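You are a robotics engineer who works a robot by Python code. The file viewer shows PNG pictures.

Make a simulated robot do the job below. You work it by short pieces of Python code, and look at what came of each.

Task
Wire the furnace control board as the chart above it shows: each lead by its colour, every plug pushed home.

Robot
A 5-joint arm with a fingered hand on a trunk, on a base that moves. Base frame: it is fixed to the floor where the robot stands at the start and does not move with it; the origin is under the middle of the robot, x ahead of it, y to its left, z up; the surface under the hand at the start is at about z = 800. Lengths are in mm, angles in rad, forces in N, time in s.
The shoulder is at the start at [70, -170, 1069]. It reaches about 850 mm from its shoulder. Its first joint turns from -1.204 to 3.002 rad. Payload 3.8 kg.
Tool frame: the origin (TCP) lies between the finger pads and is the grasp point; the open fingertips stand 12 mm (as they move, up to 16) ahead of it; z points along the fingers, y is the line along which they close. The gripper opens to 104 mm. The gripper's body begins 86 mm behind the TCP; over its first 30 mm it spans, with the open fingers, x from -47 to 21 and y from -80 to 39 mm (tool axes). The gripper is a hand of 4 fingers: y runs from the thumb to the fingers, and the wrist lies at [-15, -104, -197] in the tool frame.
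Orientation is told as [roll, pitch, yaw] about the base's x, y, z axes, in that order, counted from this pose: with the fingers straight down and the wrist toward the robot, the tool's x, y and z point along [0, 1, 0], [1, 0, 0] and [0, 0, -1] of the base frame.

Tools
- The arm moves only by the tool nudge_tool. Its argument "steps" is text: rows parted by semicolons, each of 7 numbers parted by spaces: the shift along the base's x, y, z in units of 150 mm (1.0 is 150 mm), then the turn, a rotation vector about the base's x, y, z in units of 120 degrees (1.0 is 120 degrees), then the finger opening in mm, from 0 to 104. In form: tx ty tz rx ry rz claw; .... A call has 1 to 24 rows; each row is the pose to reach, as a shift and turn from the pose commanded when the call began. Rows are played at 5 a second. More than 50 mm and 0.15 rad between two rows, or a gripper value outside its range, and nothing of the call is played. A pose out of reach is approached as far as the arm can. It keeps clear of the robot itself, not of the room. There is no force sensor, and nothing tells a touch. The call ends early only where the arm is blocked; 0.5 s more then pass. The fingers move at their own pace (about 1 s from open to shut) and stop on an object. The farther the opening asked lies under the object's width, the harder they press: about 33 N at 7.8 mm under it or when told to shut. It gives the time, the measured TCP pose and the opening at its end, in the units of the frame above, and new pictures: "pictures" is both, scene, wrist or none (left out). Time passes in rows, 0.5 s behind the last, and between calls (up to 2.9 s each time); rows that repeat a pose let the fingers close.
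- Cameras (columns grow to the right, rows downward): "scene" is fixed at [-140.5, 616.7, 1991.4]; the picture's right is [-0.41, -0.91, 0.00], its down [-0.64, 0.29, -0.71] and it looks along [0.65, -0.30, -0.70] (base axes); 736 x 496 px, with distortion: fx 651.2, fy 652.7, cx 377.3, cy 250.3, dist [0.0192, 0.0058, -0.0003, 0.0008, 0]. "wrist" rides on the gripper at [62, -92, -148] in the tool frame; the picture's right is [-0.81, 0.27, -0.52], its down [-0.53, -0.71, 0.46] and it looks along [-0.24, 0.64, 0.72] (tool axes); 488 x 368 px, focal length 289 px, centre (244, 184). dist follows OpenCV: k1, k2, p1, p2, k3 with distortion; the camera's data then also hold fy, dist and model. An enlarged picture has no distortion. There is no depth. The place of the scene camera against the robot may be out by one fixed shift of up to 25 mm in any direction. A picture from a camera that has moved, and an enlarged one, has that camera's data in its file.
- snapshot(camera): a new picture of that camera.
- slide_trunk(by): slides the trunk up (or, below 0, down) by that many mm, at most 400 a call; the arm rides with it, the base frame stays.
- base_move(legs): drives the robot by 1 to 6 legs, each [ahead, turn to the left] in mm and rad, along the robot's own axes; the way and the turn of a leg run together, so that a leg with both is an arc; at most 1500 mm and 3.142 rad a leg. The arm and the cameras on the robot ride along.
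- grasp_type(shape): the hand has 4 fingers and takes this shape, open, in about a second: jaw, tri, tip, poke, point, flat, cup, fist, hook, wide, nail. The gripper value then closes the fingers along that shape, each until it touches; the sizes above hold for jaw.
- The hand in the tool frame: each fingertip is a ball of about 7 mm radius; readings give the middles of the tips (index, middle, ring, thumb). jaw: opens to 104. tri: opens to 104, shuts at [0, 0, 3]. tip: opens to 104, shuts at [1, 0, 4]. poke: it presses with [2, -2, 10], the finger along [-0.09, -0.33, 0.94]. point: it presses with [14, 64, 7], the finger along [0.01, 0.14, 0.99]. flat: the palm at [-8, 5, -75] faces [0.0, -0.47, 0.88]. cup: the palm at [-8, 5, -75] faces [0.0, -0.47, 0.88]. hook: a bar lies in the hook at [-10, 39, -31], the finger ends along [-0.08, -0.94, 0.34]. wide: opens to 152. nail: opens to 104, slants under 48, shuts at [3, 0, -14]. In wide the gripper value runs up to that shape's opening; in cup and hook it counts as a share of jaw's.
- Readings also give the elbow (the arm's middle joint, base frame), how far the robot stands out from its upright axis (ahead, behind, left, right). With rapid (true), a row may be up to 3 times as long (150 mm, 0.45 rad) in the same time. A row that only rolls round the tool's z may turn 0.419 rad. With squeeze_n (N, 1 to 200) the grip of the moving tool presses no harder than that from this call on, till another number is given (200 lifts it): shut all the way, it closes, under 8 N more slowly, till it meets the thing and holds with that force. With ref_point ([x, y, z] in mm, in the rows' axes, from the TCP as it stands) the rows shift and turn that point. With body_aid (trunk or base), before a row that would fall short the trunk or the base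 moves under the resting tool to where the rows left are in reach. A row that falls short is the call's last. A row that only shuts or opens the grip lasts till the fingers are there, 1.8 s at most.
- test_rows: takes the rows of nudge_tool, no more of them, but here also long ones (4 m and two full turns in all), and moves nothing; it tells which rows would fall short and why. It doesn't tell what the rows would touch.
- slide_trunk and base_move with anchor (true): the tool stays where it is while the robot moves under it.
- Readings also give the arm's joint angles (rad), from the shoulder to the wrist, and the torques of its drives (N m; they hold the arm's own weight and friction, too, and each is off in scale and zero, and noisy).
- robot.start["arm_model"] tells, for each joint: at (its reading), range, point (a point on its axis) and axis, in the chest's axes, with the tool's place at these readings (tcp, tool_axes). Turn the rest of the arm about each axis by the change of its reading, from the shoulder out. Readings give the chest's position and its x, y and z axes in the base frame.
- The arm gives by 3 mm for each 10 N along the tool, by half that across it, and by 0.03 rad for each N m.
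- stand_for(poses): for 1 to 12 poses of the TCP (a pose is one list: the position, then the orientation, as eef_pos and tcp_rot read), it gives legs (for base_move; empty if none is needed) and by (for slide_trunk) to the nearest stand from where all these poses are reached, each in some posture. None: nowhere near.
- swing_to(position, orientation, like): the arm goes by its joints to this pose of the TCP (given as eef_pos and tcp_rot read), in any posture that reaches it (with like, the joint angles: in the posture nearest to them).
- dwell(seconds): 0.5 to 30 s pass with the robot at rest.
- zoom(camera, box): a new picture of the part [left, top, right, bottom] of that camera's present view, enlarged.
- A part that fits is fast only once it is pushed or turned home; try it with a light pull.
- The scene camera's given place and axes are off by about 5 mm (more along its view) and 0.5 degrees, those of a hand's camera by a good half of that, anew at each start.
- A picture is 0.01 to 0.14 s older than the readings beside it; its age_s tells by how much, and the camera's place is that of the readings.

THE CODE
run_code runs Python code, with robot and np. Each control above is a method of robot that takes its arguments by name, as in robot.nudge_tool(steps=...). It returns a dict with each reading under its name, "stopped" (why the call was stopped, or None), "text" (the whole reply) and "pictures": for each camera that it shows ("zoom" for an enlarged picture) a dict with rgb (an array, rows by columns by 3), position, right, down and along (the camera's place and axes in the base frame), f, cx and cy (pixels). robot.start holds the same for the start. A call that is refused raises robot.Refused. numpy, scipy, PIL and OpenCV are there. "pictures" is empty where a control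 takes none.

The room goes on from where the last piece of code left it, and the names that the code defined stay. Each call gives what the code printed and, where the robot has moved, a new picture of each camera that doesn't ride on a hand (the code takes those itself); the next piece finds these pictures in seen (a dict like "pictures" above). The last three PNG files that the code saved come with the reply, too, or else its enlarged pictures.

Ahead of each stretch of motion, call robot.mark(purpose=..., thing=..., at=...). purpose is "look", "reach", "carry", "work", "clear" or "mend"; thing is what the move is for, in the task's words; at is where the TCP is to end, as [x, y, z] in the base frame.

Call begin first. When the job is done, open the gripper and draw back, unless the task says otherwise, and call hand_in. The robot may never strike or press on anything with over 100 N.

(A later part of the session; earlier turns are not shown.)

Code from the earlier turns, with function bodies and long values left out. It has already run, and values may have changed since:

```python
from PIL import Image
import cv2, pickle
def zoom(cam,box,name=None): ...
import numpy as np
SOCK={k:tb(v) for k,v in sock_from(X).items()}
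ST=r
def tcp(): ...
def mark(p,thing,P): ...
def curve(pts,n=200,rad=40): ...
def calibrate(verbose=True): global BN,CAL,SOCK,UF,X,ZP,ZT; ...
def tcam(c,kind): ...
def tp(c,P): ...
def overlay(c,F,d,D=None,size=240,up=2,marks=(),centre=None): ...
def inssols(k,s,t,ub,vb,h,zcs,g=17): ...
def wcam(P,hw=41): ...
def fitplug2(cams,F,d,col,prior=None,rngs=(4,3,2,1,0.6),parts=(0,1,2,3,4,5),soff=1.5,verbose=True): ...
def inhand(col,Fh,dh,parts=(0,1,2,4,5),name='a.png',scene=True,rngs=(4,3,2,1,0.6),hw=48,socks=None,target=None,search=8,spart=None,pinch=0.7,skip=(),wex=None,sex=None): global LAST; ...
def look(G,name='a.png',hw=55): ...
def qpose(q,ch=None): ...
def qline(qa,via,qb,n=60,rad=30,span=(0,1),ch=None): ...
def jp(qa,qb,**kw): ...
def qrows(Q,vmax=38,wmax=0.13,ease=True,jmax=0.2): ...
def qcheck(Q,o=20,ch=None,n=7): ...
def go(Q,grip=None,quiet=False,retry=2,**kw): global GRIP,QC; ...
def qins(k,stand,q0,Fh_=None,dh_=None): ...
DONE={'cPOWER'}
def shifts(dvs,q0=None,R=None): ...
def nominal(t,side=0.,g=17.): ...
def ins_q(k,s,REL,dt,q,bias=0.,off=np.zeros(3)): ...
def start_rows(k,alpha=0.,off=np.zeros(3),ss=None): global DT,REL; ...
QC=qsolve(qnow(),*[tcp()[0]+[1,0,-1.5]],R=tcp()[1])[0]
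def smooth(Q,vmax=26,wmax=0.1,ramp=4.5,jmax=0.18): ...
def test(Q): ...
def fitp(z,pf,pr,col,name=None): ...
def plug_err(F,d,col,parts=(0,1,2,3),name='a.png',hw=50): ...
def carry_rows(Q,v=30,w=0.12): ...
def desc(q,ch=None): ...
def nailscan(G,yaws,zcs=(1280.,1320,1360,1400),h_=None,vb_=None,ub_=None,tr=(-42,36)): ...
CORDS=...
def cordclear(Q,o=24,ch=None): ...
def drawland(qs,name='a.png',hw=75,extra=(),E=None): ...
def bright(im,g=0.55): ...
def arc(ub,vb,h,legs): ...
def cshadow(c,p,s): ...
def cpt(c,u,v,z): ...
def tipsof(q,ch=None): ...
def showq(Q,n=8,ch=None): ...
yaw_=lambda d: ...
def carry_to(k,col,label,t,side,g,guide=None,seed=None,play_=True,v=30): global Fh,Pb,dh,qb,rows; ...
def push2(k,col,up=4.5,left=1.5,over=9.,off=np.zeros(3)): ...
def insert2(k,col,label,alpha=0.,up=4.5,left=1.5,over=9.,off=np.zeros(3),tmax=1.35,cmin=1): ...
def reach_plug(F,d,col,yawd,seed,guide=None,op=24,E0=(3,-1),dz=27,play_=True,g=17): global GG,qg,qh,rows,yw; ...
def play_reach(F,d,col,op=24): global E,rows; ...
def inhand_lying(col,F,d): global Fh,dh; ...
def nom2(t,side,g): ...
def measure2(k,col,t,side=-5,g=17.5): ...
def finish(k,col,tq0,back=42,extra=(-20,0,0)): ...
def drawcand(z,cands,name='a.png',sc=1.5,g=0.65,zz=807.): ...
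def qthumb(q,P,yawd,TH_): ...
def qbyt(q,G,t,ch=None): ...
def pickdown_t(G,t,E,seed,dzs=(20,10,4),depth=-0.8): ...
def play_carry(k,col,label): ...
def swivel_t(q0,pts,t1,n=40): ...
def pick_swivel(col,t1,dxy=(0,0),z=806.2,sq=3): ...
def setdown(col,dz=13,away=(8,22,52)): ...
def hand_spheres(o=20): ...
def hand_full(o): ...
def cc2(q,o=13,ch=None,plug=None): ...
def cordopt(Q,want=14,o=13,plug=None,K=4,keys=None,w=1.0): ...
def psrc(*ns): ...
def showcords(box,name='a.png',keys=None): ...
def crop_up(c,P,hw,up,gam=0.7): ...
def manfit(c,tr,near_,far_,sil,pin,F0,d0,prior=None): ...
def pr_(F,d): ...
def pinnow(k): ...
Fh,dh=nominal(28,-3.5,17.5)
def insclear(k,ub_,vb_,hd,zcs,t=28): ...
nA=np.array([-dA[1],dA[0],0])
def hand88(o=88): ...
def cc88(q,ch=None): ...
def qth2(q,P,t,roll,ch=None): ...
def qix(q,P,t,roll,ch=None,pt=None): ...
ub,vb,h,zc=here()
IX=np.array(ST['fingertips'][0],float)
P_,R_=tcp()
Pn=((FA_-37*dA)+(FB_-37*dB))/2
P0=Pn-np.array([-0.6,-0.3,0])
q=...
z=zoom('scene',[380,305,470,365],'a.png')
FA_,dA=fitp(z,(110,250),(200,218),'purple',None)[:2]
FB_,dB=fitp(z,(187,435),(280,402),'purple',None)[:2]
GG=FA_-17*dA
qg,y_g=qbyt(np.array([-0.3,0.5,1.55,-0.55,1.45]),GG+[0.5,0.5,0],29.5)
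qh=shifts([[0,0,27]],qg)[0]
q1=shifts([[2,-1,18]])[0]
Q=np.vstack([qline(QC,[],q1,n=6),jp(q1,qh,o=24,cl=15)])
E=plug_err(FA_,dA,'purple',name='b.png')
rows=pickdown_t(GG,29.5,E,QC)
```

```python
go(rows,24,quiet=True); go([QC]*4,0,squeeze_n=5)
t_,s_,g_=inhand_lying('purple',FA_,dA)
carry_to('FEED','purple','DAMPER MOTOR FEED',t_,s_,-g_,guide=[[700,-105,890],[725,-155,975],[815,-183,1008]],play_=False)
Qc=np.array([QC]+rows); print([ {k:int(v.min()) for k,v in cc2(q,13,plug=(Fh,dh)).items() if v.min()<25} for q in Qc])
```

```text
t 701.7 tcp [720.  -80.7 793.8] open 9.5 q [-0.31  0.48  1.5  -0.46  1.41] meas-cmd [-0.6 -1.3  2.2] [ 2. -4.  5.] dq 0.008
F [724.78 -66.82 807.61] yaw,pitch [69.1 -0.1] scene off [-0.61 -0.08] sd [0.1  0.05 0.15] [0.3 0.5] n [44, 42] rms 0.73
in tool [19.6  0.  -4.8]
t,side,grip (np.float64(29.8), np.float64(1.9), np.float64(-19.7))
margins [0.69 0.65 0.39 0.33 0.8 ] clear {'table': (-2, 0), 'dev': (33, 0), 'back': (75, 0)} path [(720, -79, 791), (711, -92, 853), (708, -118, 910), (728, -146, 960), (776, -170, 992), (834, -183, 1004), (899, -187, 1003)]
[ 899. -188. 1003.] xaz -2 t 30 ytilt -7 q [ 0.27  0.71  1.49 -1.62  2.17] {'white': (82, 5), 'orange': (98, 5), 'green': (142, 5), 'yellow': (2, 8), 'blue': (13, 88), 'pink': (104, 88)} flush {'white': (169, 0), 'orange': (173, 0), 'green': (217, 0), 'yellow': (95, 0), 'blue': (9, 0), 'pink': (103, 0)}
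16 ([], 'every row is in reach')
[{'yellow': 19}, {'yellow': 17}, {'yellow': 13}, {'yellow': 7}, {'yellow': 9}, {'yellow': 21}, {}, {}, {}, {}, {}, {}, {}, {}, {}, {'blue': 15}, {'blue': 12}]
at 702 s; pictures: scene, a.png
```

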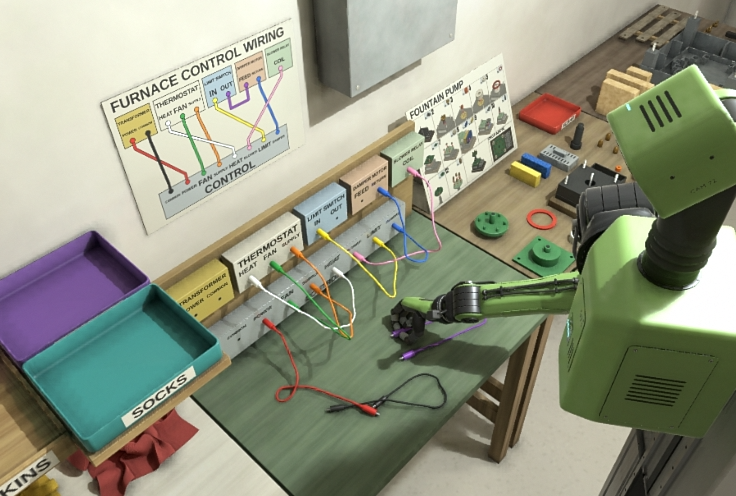

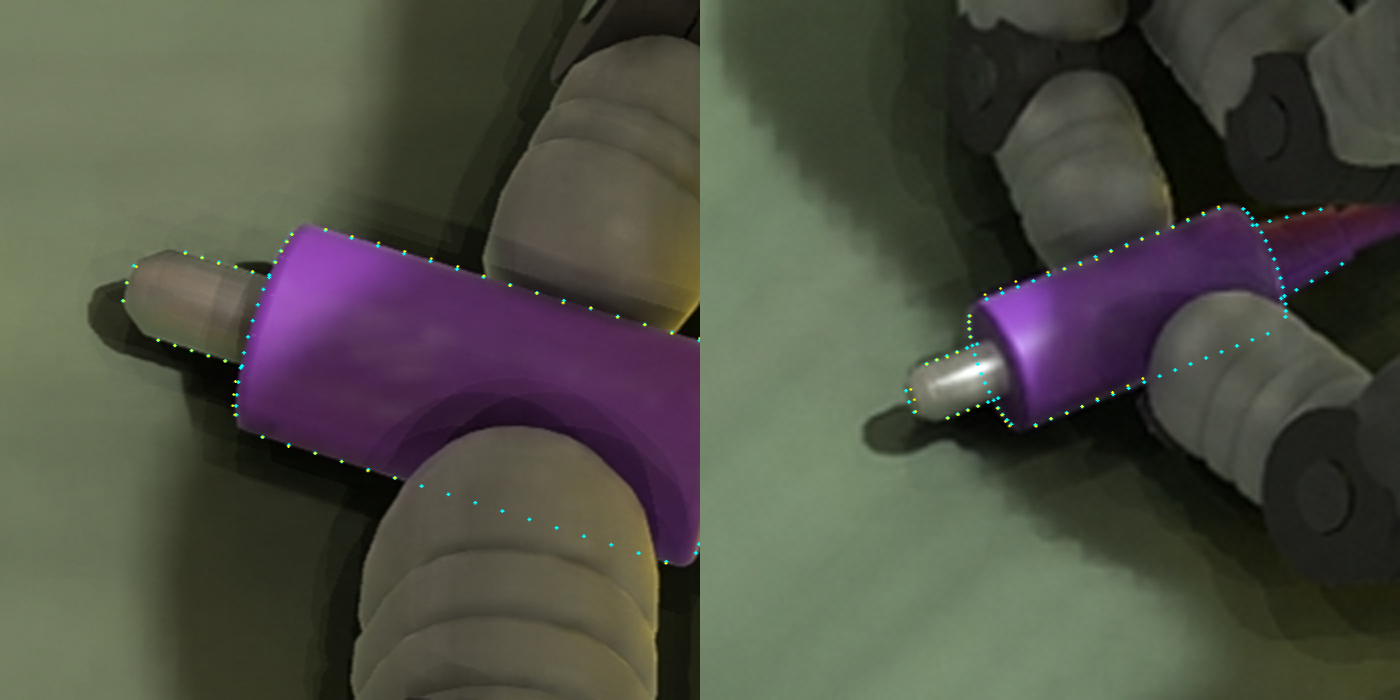

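```python
Fh,dh=nominal(27,-2,19.5)
S=inssols('FEED',1,27,ub,vb,h,np.array([zc])); S=S[S[:,2]==0]; qb=qins('FEED',22,S[S[:,3].argmax()][4:]); Pb=qpose(qb)[0]
q1=shifts([[-3,1,14]])[0]; q2=shifts([-BN*18],qb)[0]
Q=np.vstack([qline(QC,[],q1,n=6),jp(q1,q2,guide=[[695,-85,865],[705,-135,955],[800,-180,1008]],wg=4,o=13,cl=12),qline(q2,[],qb,n=8)]); qcheck(Q,o=13); print(cordclear(Q[::2],13))
rows=carry_rows(Q,30); r=test([QC]+rows); print(len(rows),r)
if not r[0] and cordclear(Q[::2],13)['yellow'][0]>8:
    mark('carry','purple plug to DAMPER MOTOR FEED',Pb); go([QC]+rows,0,squeeze_n=13); measure2('FEED','purple',27,side=-3,g=19)
```

```text
margins [0.71 0.65 0.39 0.25 0.81] clear {'table': (-2, 0), 'dev': (33, 1), 'back': (75, 1)} path [(720, -79, 791), (703, -86, 851), (701, -110, 909), (725, -140, 958), (774, -166, 991), (834, -182, 1004), (898, -187, 1002)]
{'white': (85, 2), 'orange': (102, 3), 'green': (142, 9), 'yellow': (9, 8), 'blue': (14, 86), 'pink': (105, 86)}
16 ([], 'every row is in reach')
t 705.6 tcp [ 899.1 -188.8 1002.8] open 6.6 q [ 0.34  0.69  1.44 -1.69  2.15] meas-cmd [ 0.4 -1.2 -0.2] [2. 0. 2.] dq 0.003
FEED off mm [ 0.95 -1.34] score 0.62 dist 175
pose fix [ 0.49  1.41 -0.48] [-0.2  0.2  0.5] rms 0.56 ['FEED']
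F [ 916.82 -190.38 1012.99] yaw,pitch [-3.9 -1. ] scene off [-0.65 -0.52] sd [0.05 0.2  0.42] [0.3 0.6] n [48, 12] rms 0.72
in hand [20.38  0.99 -1.97] t 27.4 side 2.4 grip at -21.2 axis-tips [-1.5  1.8  2.8]
pin tip - socket [-10.45  -4.09  -1.86]  front face - socket [-19.33  -3.49  -1.7 ]
at 706 s; pictures: scene, s.png, a.png
```

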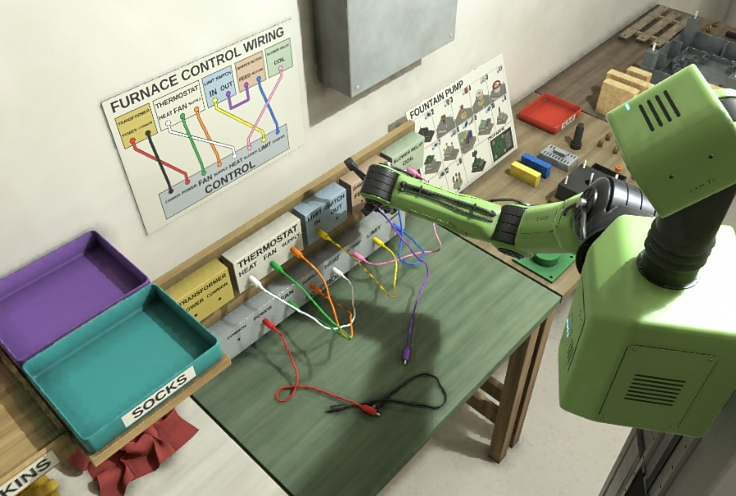

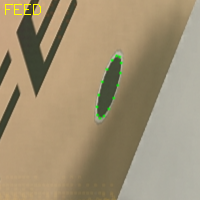

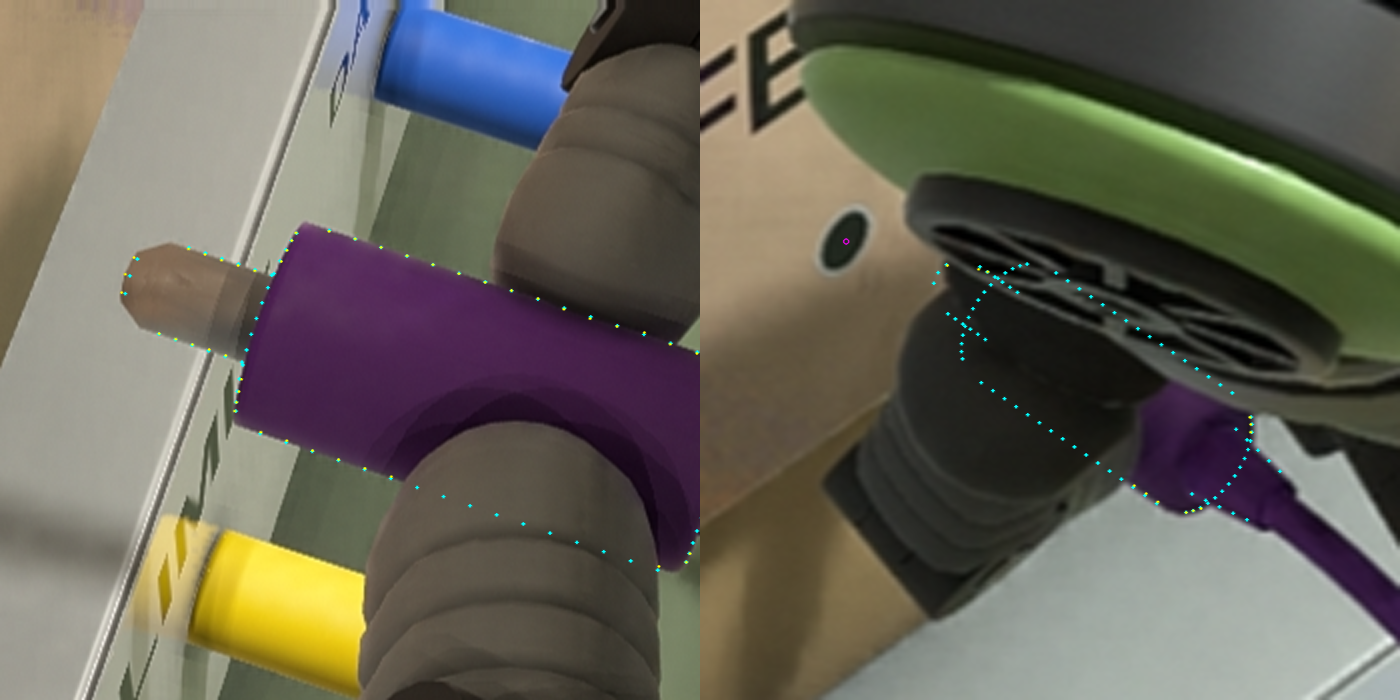

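```python
for al in (0,0.3,0.6):
    rows=start_rows('FEED',al,ss=[13.5,11,8.8,6.5,4.6]); qf=ins_q('FEED',0,REL,DT,rows[-1]); print(al,desc(qf),{k:int(v.min()) for k,v in cc2(qf,13).items() if v.min()<40},{k:int(v.min()) for k,v in cc2(qf,24).items() if v.min()<40})
```

```text
at flush {'dev': (13, 0), 'back': (55, 0), 'wall': (78, 0)} margin 0.37
0 [ 918. -185. 1004.] xaz -1 t 28 ytilt -8 q [ 0.37  0.69  1.38 -1.6   2.09] {'blue': 12} {'blue': 6}
at flush {'dev': (13, 0), 'back': (55, 0), 'wall': (78, 0)} margin 0.36
0.3 [ 918. -185. 1004.] xaz -3 t 27 ytilt -8 q [ 0.38  0.68  1.37 -1.61  2.1 ] {'blue': 12} {'blue': 6}
at flush {'dev': (14, 0), 'back': (56, 0), 'wall': (76, 12)} margin 0.34
0.6 [ 918. -185. 1004.] xaz -4 t 27 ytilt -9 q [ 0.39  0.68  1.36 -1.62  2.11] {'blue': 12} {'blue': 6}
at 706 s; pictures: none, as the robot has not moved
```

```python
r=insert2('FEED','purple','DAMPER MOTOR FEED',alpha=0.0,up=3.2,left=1.3,over=8.5); print(r)
```

```text
alpha 0.0 {'dev': (13, 0), 'back': (55, 0), 'wall': (78, 0)} {'white': (169, 0), 'orange': (172, 0), 'green': (218, 0), 'yellow': (92, 0), 'blue': (12, 0), 'pink': (105, 0)} margin 0.36
t 707.4 tcp [ 911.8 -187.4 1002.9] open 6.9 q [ 0.34  0.69  1.41 -1.61  2.09] meas-cmd [-1.6 -1.8 -1.4] [-2.  5.  2.] dq 0.005
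torque at start 0.62
t 709.2 tcp [ 922.1 -186.6 1004.8] open 5.3 q [ 0.39  0.68  1.35 -1.59  2.08] meas-cmd [-4.5 -2.6 -2.6] [ 0.  4. -5.] dq 0.012
torque 2.49
FEED front face - socket [ 0.67 -0.36  0.3 ] n 20
0.666859031653416
at 709 s; pictures: scene, c.png, b.png, a.png
```

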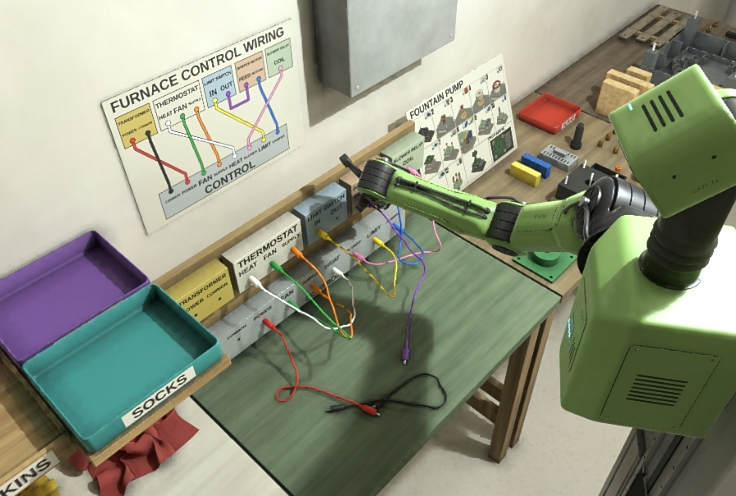

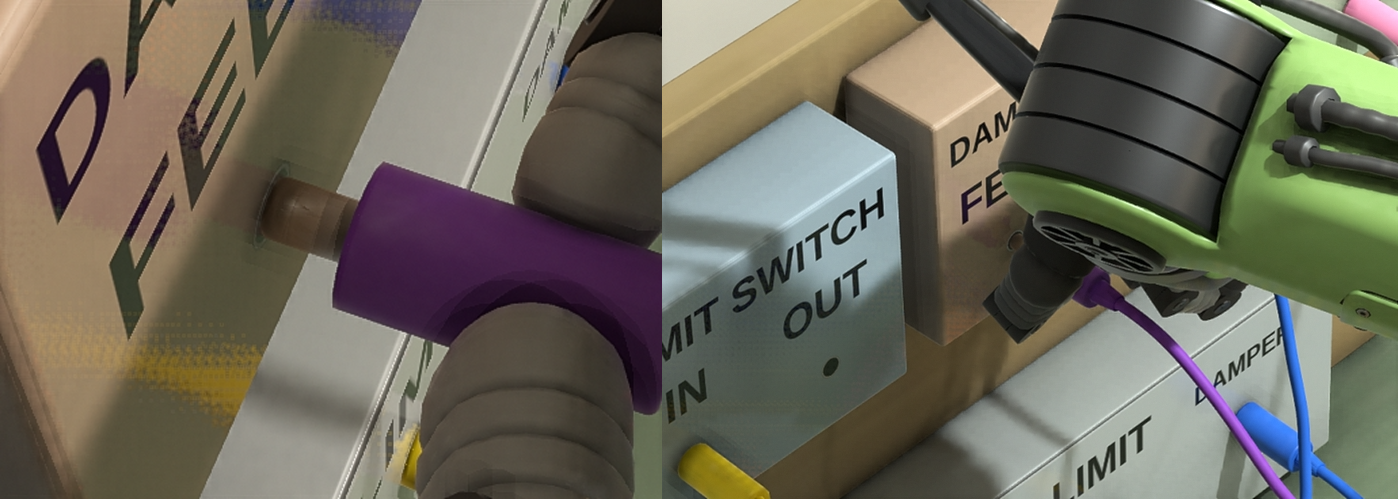

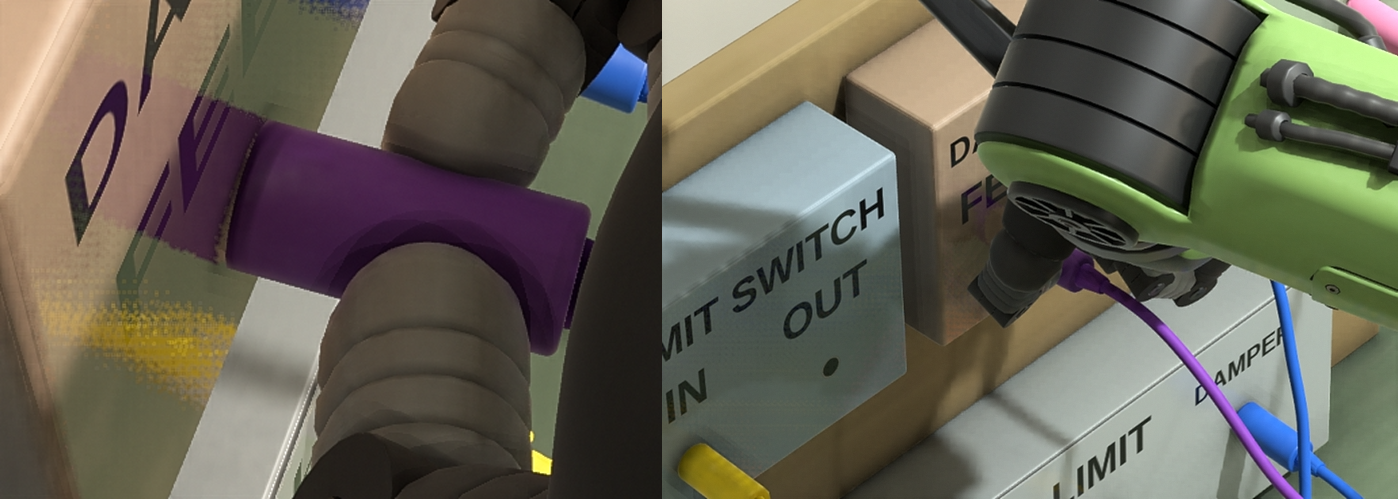

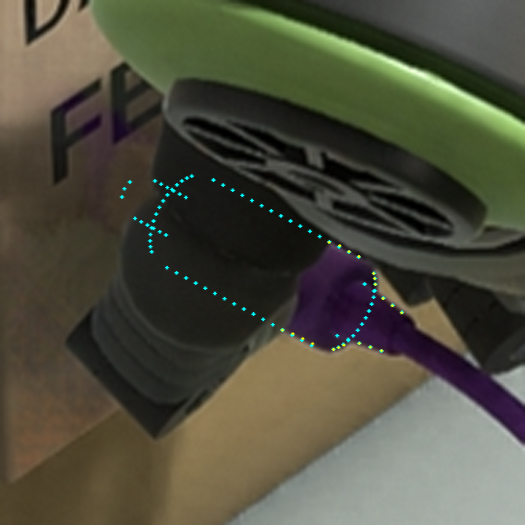

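```python
print(finish('FEED','purple',0.62,36,(-12,3,0)))
z=zoom('scene',[362,325,450,385],'a.png'); z2=zoom('scene',[320,190,480,380],'c.png')
```

```text
t 710.4 tcp [ 917.8 -189.  1003.3] open 6.1 q [ 0.36  0.69  1.39 -1.6   2.1 ] meas-cmd [ 0.3 -1.6 -1.8] [-1. -1. -2.] dq 0.005
FEED front face - socket [ 0.29 -0.26  0.21] n 17
pull torque change -1.13
{'dev': (43, 0)} 0.24
t 712.5 tcp [ 886.7 -190.3 1034.3] open 24.2 q [ 0.29  0.74  1.59 -1.77  2.13] meas-cmd [-2.2 -1.  -2.3] [-2. -1. -1.] dq 0.008
FEED front face - socket [-0.3  -0.2   0.16] n 16
True
at 712 s; pictures: scene, b.png, a.png, c.png
```

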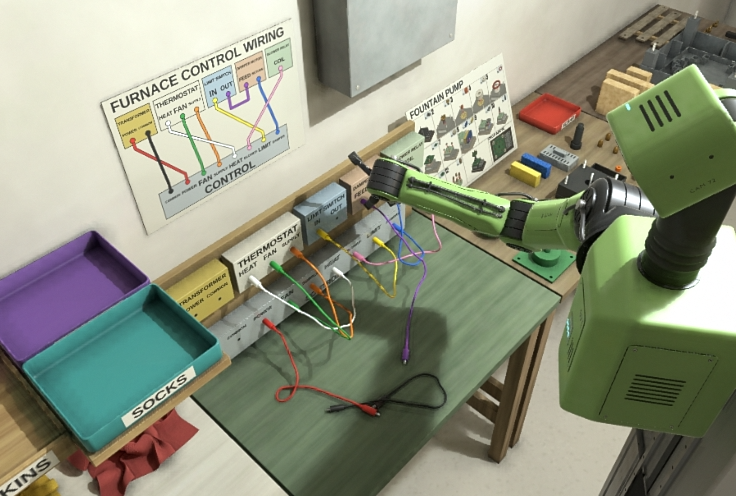

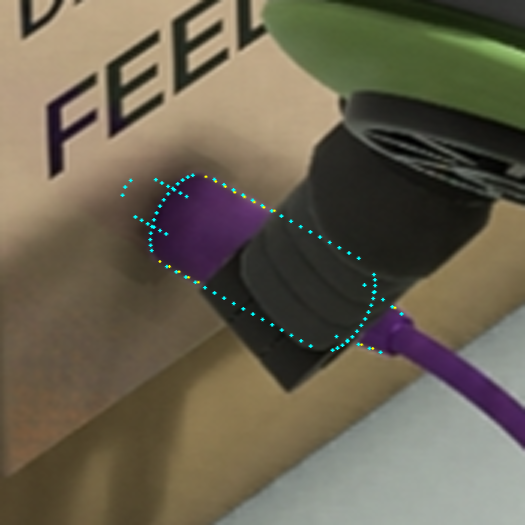

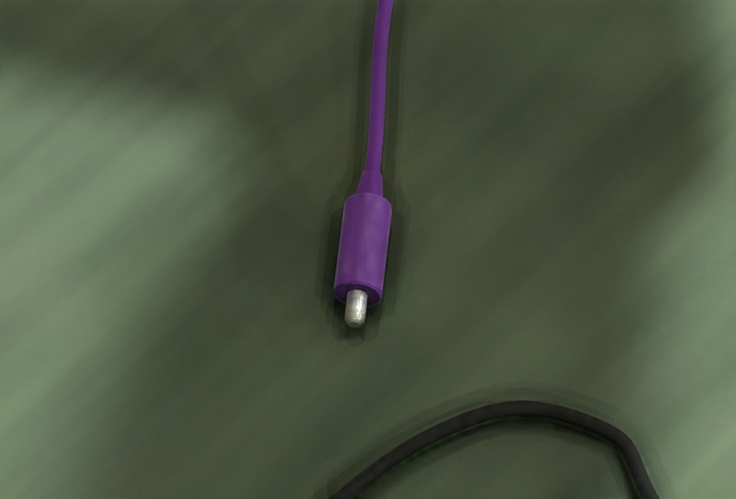

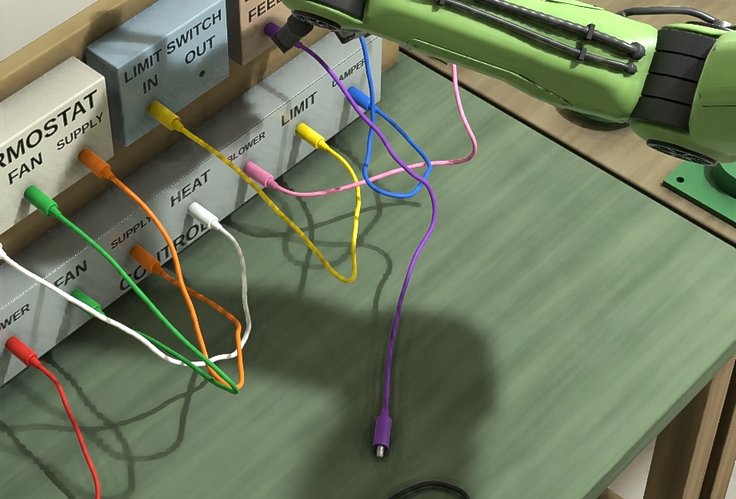

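```python
print(sorted(DONE), desc(QC))
z=zoom('scene',[362,325,450,385]); FB_,dB=fitp(z,(358,292),(368,198),'purple','a.png')[:2]
G=FB_-17*dB; nailscan(G,[125,132,138,145],zcs=(zc,))
z2=zoom('scene',[320,190,480,380]); cz=tcam(z2,'s')
print(cshadow(cz,(432,200),(388,255)),cshadow(cz,(405,290),(378,300)))
c=wcam(SOCK['FEED']-BN*10,40); Image.fromarray(cv2.resize(c['rgb'],None,fx=1.5,fy=1.5,interpolation=cv2.INTER_CUBIC)).save('b.png')
```

```text
['COIL', 'FEED', 'IN', 'RETURN', 'cBLOWER', 'cDAMPER', 'cFAN', 'cHEAT', 'cLIMIT', 'cPOWER', 'cSUPPLY', 'hFAN', 'hHEAT', 'hSUPPLY'] [ 889. -189. 1037.] xaz -1 t 28 ytilt -5 q [ 0.3   0.73  1.58 -1.76  2.13]
F [658.62  -32.087 807.423] yaw,pitch [125.8  -0.9] [] sd [0.12 0.13 0.17] [0.3 0.5] n [52] rms 0.84
  yaw125: z1380/t-16a/m0.5/[-0.3  0.3  1.7 -0.8  0.1]
  yaw132: z1380/t-20a/m0.5/[-0.3  0.3  1.7 -0.7 -0.1]
  yaw138: z1380/t-24a/m0.5/[-0.3  0.3  1.7 -0.7 -0.2]
  yaw145: z1380/t-30a/m0.5/[-0.3  0.3  1.7 -0.6 -0.3]
(array([ 780., -238.,  866.]), array([0.3, 0.1])) (array([ 751., -170.,  821.]), array([-14.1,  -2.4]))
at 712 s; pictures: a.png, b.png
```

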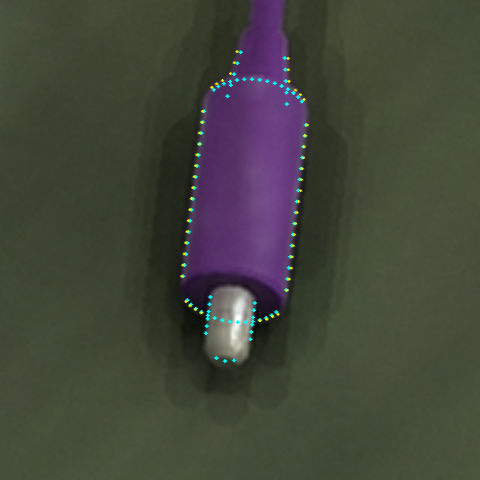

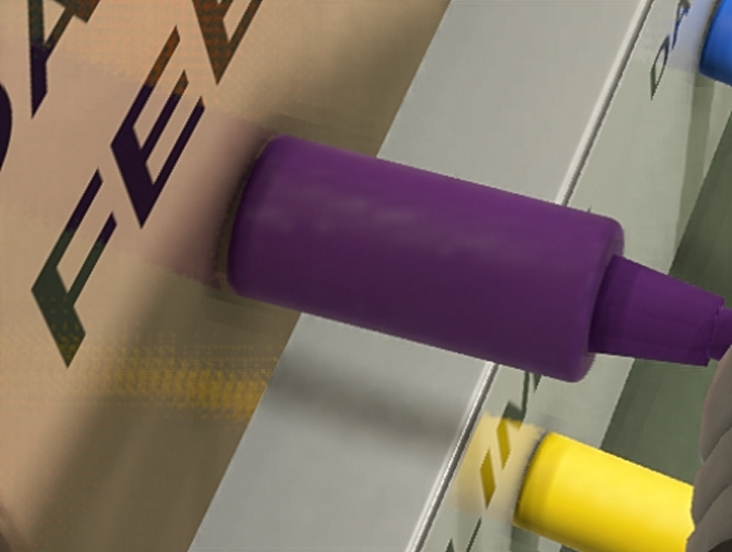

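```python
CORDS['purple']=curve([SOCK['FEED'],SOCK['FEED']-BN*42+[0,0,-2],[855,-195,985],[815,-215,925],[780,-238,866],[762,-215,835],[745,-165,815],[705,-97,804],[690,-75,804]],100,10)
reach_plug(FB_,dB,'purple',117,[-0.3,0.3,1.7,-0.8,0.2],guide=[[800,-160,1035],[700,-90,960]],play_=False,E0=(0,0.5))
Qc=np.array([QC]+list(rows)); cl2=[min(v.min() for v in cc2(q,24).values()) for q in Qc]; print(np.round(cl2))
if min(cl2[1:])>8 and len(rows)<=24: play_reach(FB_,dB,'purple')
```

```text
margins [0.83 0.54 0.37 0.23 0.87] clear {'table': (25, 1), 'dev': (43, 0)} path [(888, -189, 1036), (833, -168, 1031), (781, -143, 1013), (738, -115, 983), (705, -88, 941), (684, -65, 891), (671, -49, 819)]
t -10.5 {'white': (74, 82), 'orange': (58, 81), 'green': (68, 80), 'yellow': (61, 60), 'blue': (37, 0), 'pink': (112, 0), 'purple': (34, 0)} down {'white': (76, 0), 'orange': (68, 0), 'green': (84, 0), 'yellow': (70, 0), 'blue': (207, 0), 'pink': (193, 0), 'purple': (27, 0)}
18 ([], 'every row is in reach')
[30. 35. 41. 48. 52. 56. 62. 71. 81. 81. 72. 64. 59. 57. 61. 64. 63. 47. 38.]
t 716.6 tcp [669.8 -49.  816.4] open 24.2 q [-0.3   0.36  1.8  -0.88  0.26] meas-cmd [-1.4  0.4 -3. ] [ 2.  5. -1.] dq 0.006
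F [656.617 -31.818 807.561] yaw,pitch [129.5  -0.4] [] sd [0.13 0.09 0.17] [0.4 0.6] n [43] rms 0.89
reading error [ 1.3 -0.8 -0. ] true-cmd [-0.1 -0.4 -3. ]
pick t -10.5
at 717 s; pictures: scene, b.png, a.png
```

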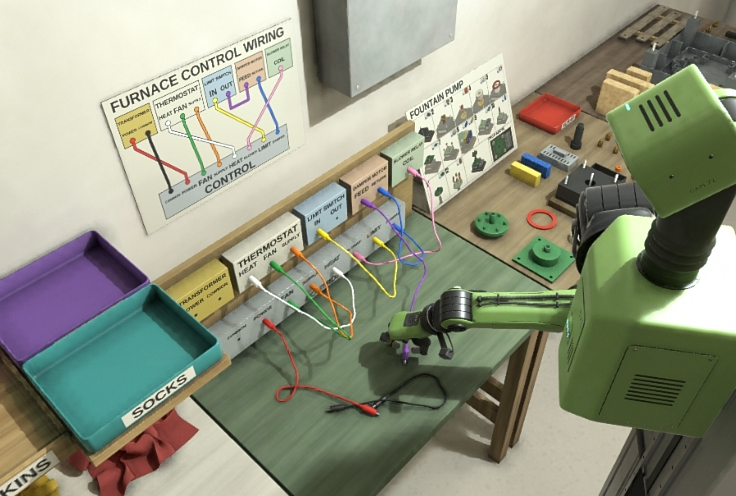

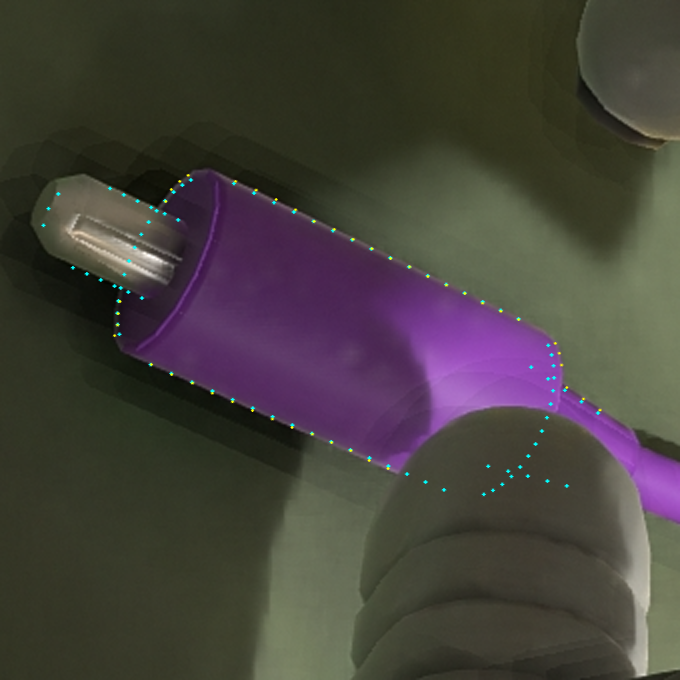

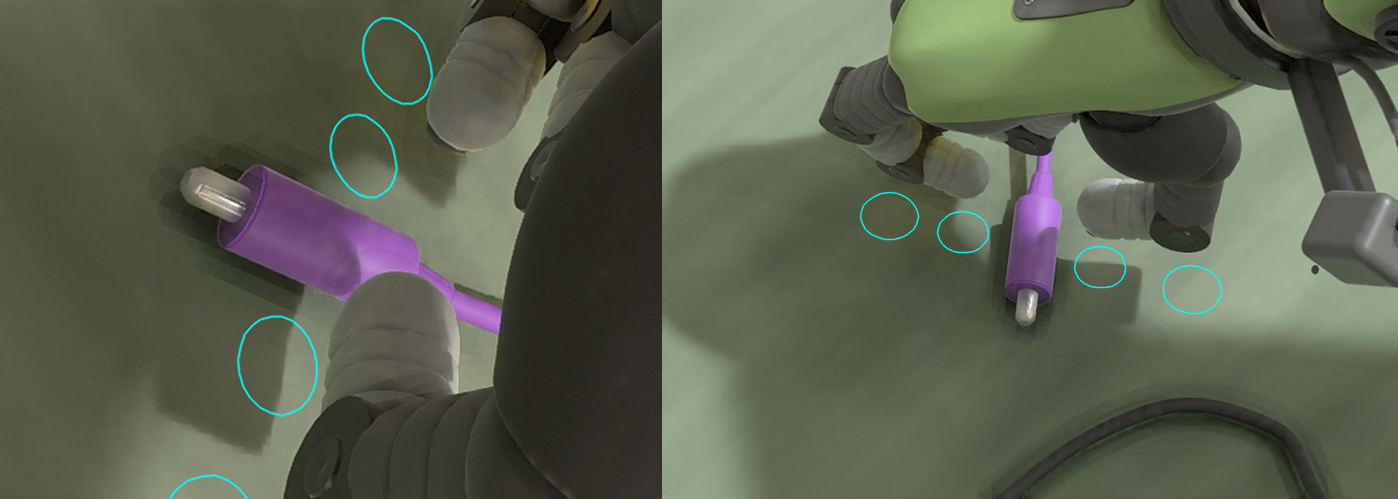

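```python
t_,s_,g_=pick_swivel('purple',29,(16,-28))
```

```text
t 719.4 tcp [672.5 -49.  793.6] open 12.3 q [-0.28  0.34  1.69 -0.8   0.24] meas-cmd [1.2 0.6 2. ] [ 2. -4.  2.] dq 0.007
swivel ends at yaw 74.7 margin 0.51 {'white': (77, 2), 'orange': (73, 0), 'green': (87, 0), 'yellow': (48, 6), 'blue': (156, 9), 'pink': (158, 9), 'purple': (-3, 9)}
11 ([], 'every row is in reach')
t 722.0 tcp [687.1 -68.  793.2] open 10.5 q [-0.38  0.45  1.58 -0.45  1.34] meas-cmd [0.6 0.9 0.6] [-1. -6.  8.] dq 0.008
F [688.81 -55.51 807.81] yaw,pitch [80.2  0.6] scene off [ 0.89 -0.14] sd [0.11 0.07 0.17] [0.4 0.6] n [42, 37] rms 0.86
in tool [18.  -1.4 -6.7]
t,side,grip (np.float64(28.4), np.float64(-5.0), np.float64(-17.5))
at 722 s; pictures: scene, a.png
```

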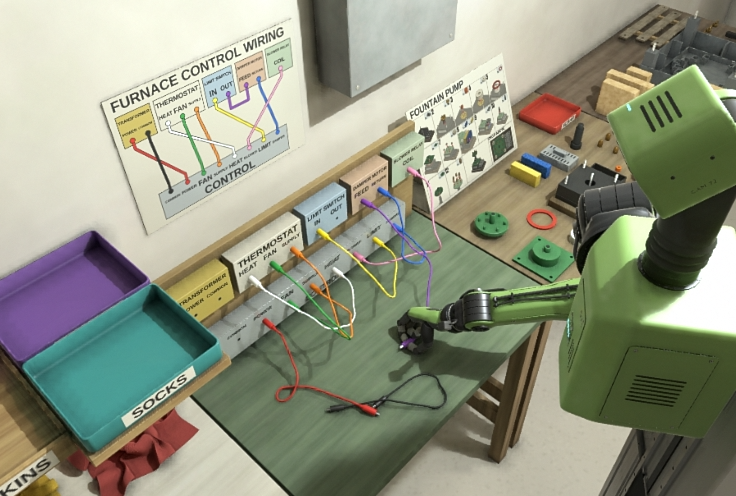

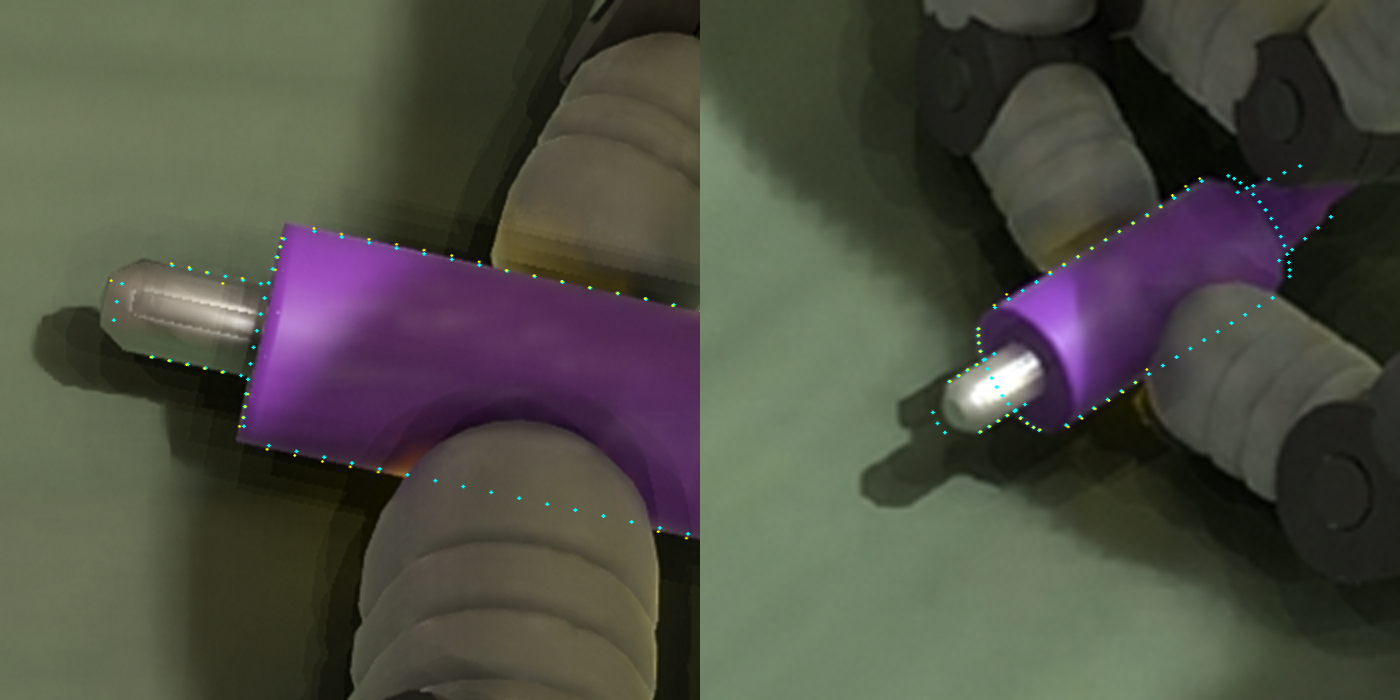

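```python
pu=CORDS.pop('purple'); CORDS['purpleA']=pu[:22]
Fh,dh=nominal(26,-4,17.8)
S=inssols('OUT',1,26,ub,vb,h,np.array([zc])); S=S[S[:,2]==0]; qb=qins('OUT',22,S[S[:,3].argmax()][4:]); Pb=qpose(qb)[0]
q1=shifts([[0,0,16]])[0]; q2=shifts([-BN*18],qb)[0]
Q=np.vstack([qline(QC,[],q1,n=6),jp(q1,q2,guide=[[683,-85,880],[715,-108,972],[805,-112,1012]],wg=4,o=13,cl=12),qline(q2,[],qb,n=8)]); qcheck(Q,o=13); cc_=cordclear(Q[::2],13); print(cc_,desc(qb))
rows=carry_rows(Q,30); r=test([QC]+rows); print(len(rows),r)
if not r[0] and min(v[0] for v in cc_.values())>6:
    mark('carry','purple plug to LIMIT SWITCH OUT',Pb); go([QC]+rows,0,squeeze_n=13); measure2('OUT','purple',26,side=-4,g=18)
```

```text
margins [0.69 0.63 0.37 0.19 0.78] clear {'table': (-1, 0), 'dev': (31, 1), 'back': (73, 1)} path [(686, -68, 792), (685, -79, 854), (696, -93, 913), (725, -105, 965), (776, -110, 997), (837, -108, 1006), (899, -103, 1002)]
{'white': (96, 2), 'orange': (96, 84), 'green': (142, 3), 'yellow': (25, 85), 'blue': (79, 86), 'pink': (140, 86), 'purpleA': (25, 86)} [ 900. -104. 1003.] xaz -12 t 24 ytilt -17 q [ 0.46  0.55  1.41 -1.76  2.2 ]
16 ([], 'every row is in reach')
t 726.0 tcp [ 898.9 -105.1 1001. ] open 6.1 q [ 0.45  0.55  1.41 -1.75  2.2 ] meas-cmd [-0.7 -1.2 -1.9] [-0. -1.  3.] dq 0.008
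OUT off mm [ 2.1  -1.36] score 0.57 dist 172
pose fix [ 1.56  1.78 -0.1 ] [-0.2  0.2  0.6] rms 0.85 ['OUT']
F [ 915.44 -108.72 1016.82] yaw,pitch [4.2 4.9] scene off [-1.31 -0.4 ] sd [0.05 0.17 0.59] [0.4 1.4] n [52, 14] rms 0.94
in hand [20.82 -0.44 -8.59] t 22.4 side -9.0 grip at -18.2 axis-tips [ 0.8  3.1 -0.5]
pin tip - socket [-11.42  -3.13   2.89]  front face - socket [-20.26  -3.79   2.14]
at 726 s; pictures: scene, s.png, a.png
```

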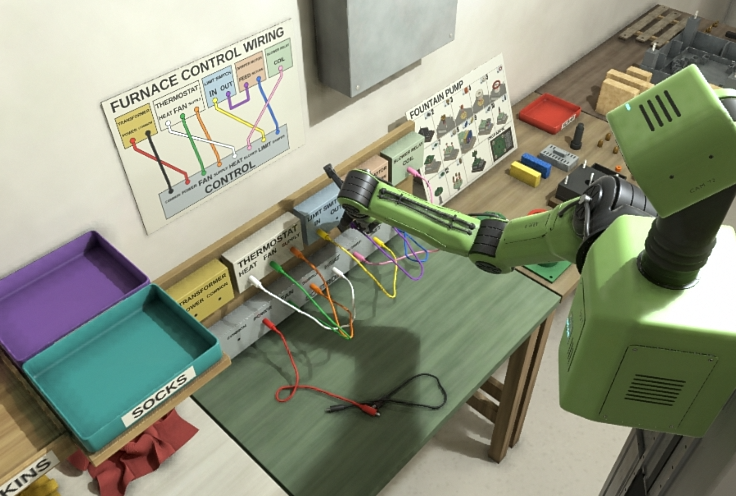

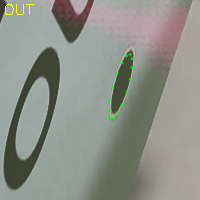

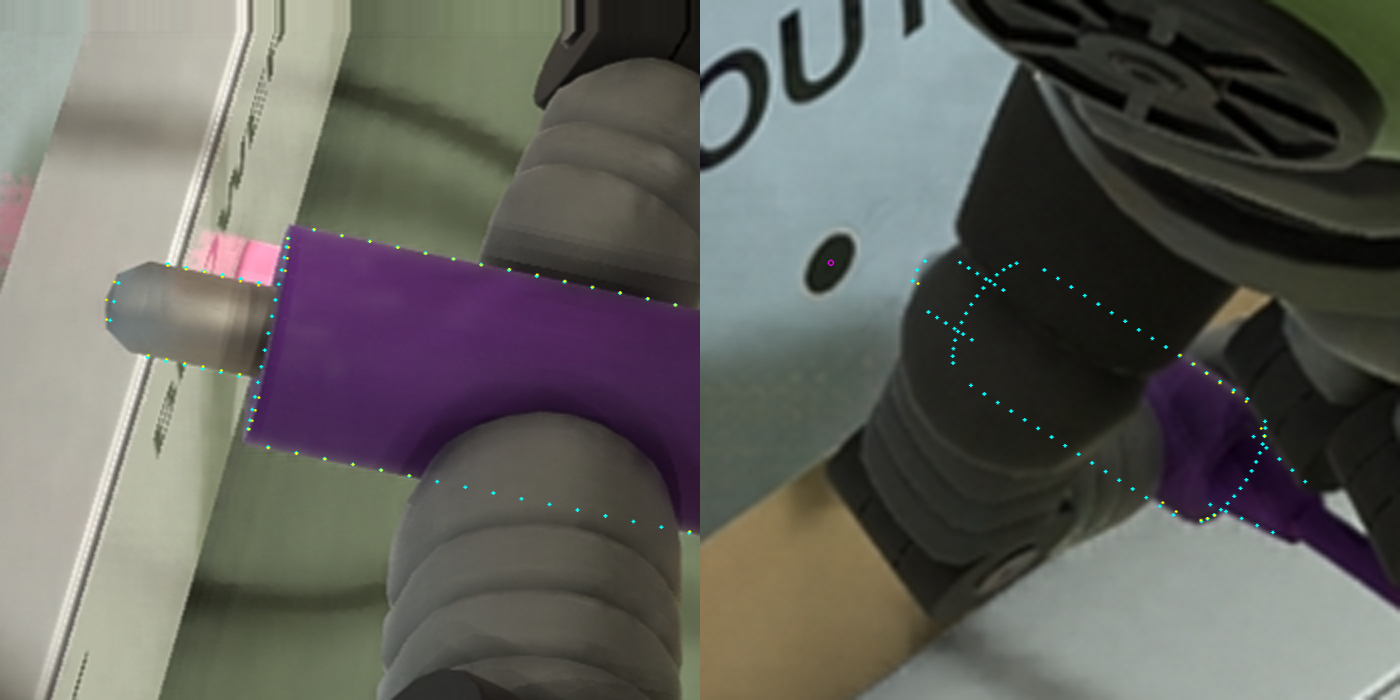

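```python
def refit(k,col,soff=0.3,name='a.png'):
    P_,R_=LAST['P'],LAST['R']; ft=np.array(ST['fingertips']); mt=(ft[0]+ft[3])/2; c,cs=LAST['c'],LAST['cs']
    def at(F,d):
        a,b=R_.T@(F-P_),R_.T@d; return a+b*((mt-a)@b)-mt
    F,d=fitplug2([c,cs],LAST['F'],LAST['d'],col,lambda F,d:np.array([(at(F,d)[1]-2.4)/0.8]),rngs=(1.5,1,0.6),soff=soff)
    print('axis-tips',at(F,d).round(1),'pin-socket',(F+8.9*d-SOCK[k]).round(2))
    Image.fromarray(np.hstack([overlay(c,F,d,size=350,centre=F-8*d),overlay(cs,F,d,size=140,up=5,marks=[SOCK[k]],centre=F-12*d)])).save(name); return F,d
F4,d4=refit('OUT','purple')
```

```text
F [ 915.46 -108.7  1016.88] yaw,pitch [4.2 4.9] scene off [-0.66 -0.06] sd [0.04 0.1  0.35] [0.3 0.8] n [52, 20] rms 0.91
axis-tips [ 0.8  3.1 -0.6] pin-socket [-11.4   -3.13   2.96]
at 726 s; pictures: a.png
```

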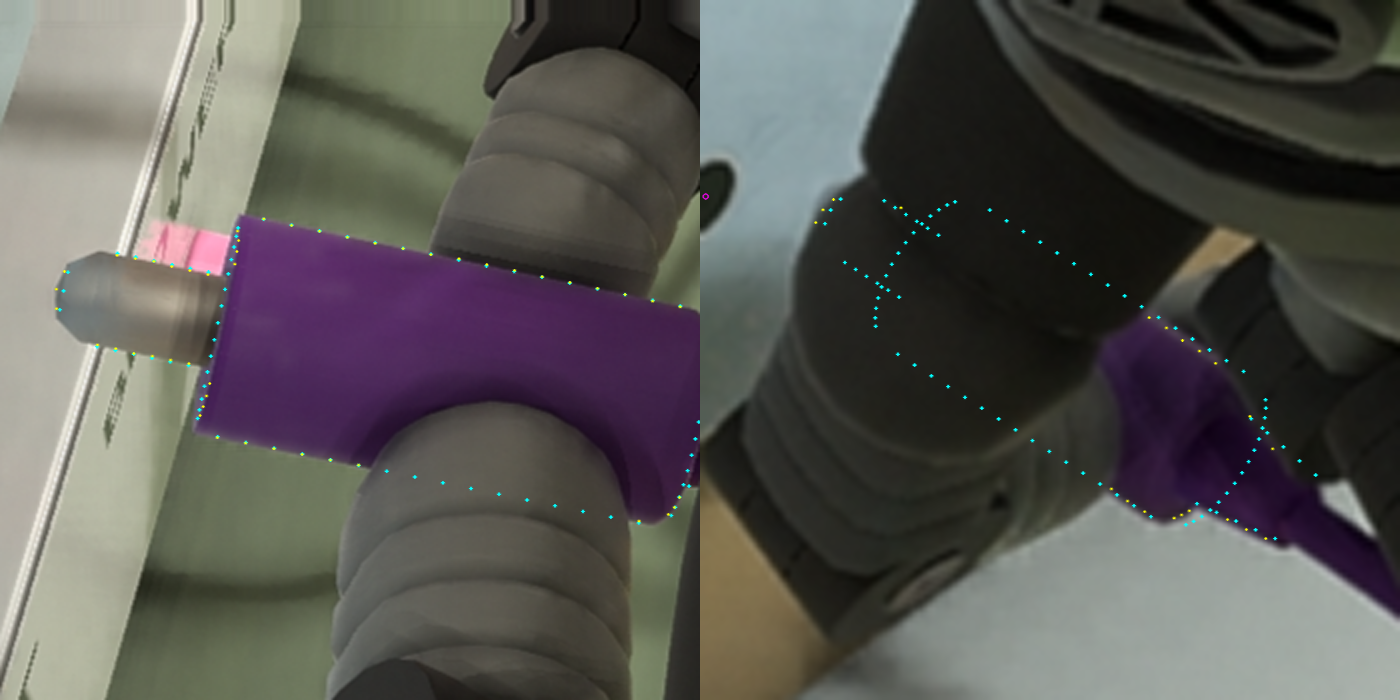

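```python
c,cs=LAST['c'],LAST['cs']; ry=F4-c['o']; ry/=np.linalg.norm(ry); print(ry)
Pr_=F4-28*d4; p0=np.array(tp(cs,Pr_)); print('per mm along ray',(np.array(tp(cs,Pr_+ry))-p0)*5,'per mm along u',(np.array(tp(cs,Pr_+[1,0,0]))-p0)*5)
ims=[overlay(cs,F4+ry*s_,d4,size=80,up=6,centre=F4-28*d4) for s_ in (0,1,2)]
Image.fromarray(bright(np.hstack(ims),0.6)).save('a.png')
```

```text
[ 0.103 -0.269 -0.958]
per mm along ray [1.977 7.073] per mm along u [-9.545 -6.192]
at 726 s; pictures: a.png
```

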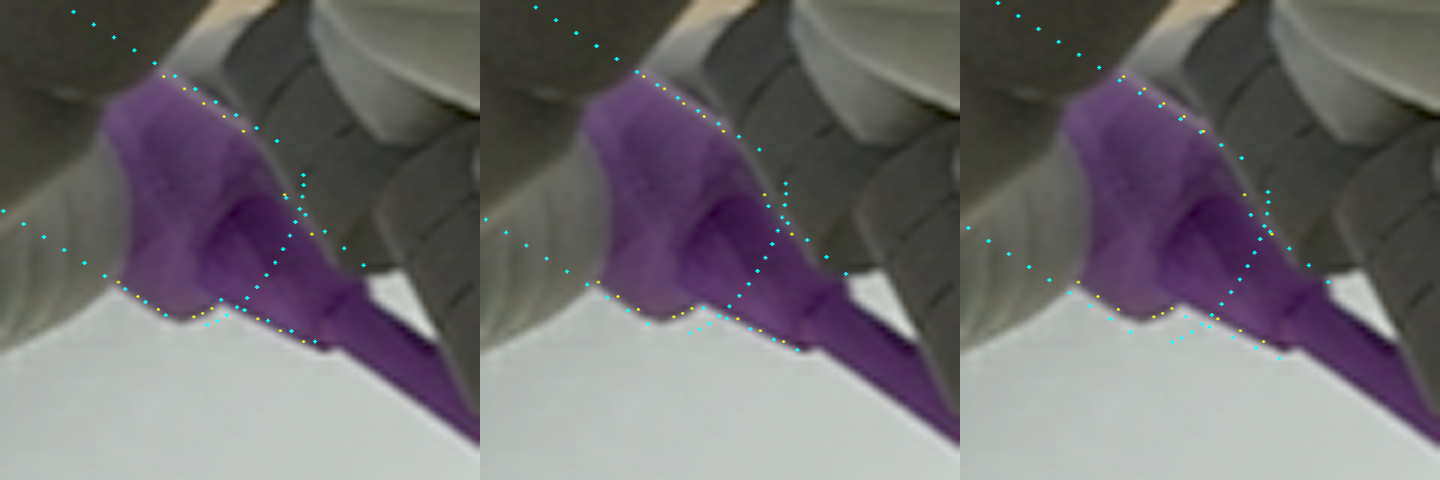

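```python
LAST['F']=F4+0.7*ry; LAST['d']=d4
r=insert2('OUT','purple','LIMIT SWITCH OUT',alpha=0.25,up=3.3,left=1.3,over=8.5); print(r)
```

```text
alpha 0.2 {'dev': (10, 4), 'back': (52, 4), 'wall': (50, 12)} {'white': (141, 0), 'orange': (91, 0), 'green': (148, 0), 'yellow': (21, 0), 'blue': (82, 0), 'pink': (139, 0), 'purpleA': (26, 0)} margin 0.21
t 727.7 tcp [ 912.2 -100.9  999.6] open 5.7 q [ 0.56  0.52  1.26 -1.77  2.18] meas-cmd [-2.4 -2.3 -3.1] [-3.  2.  0.] dq 0.011
torque at start 1.57
LOAD at start
False
at 728 s; pictures: scene, c.png
```

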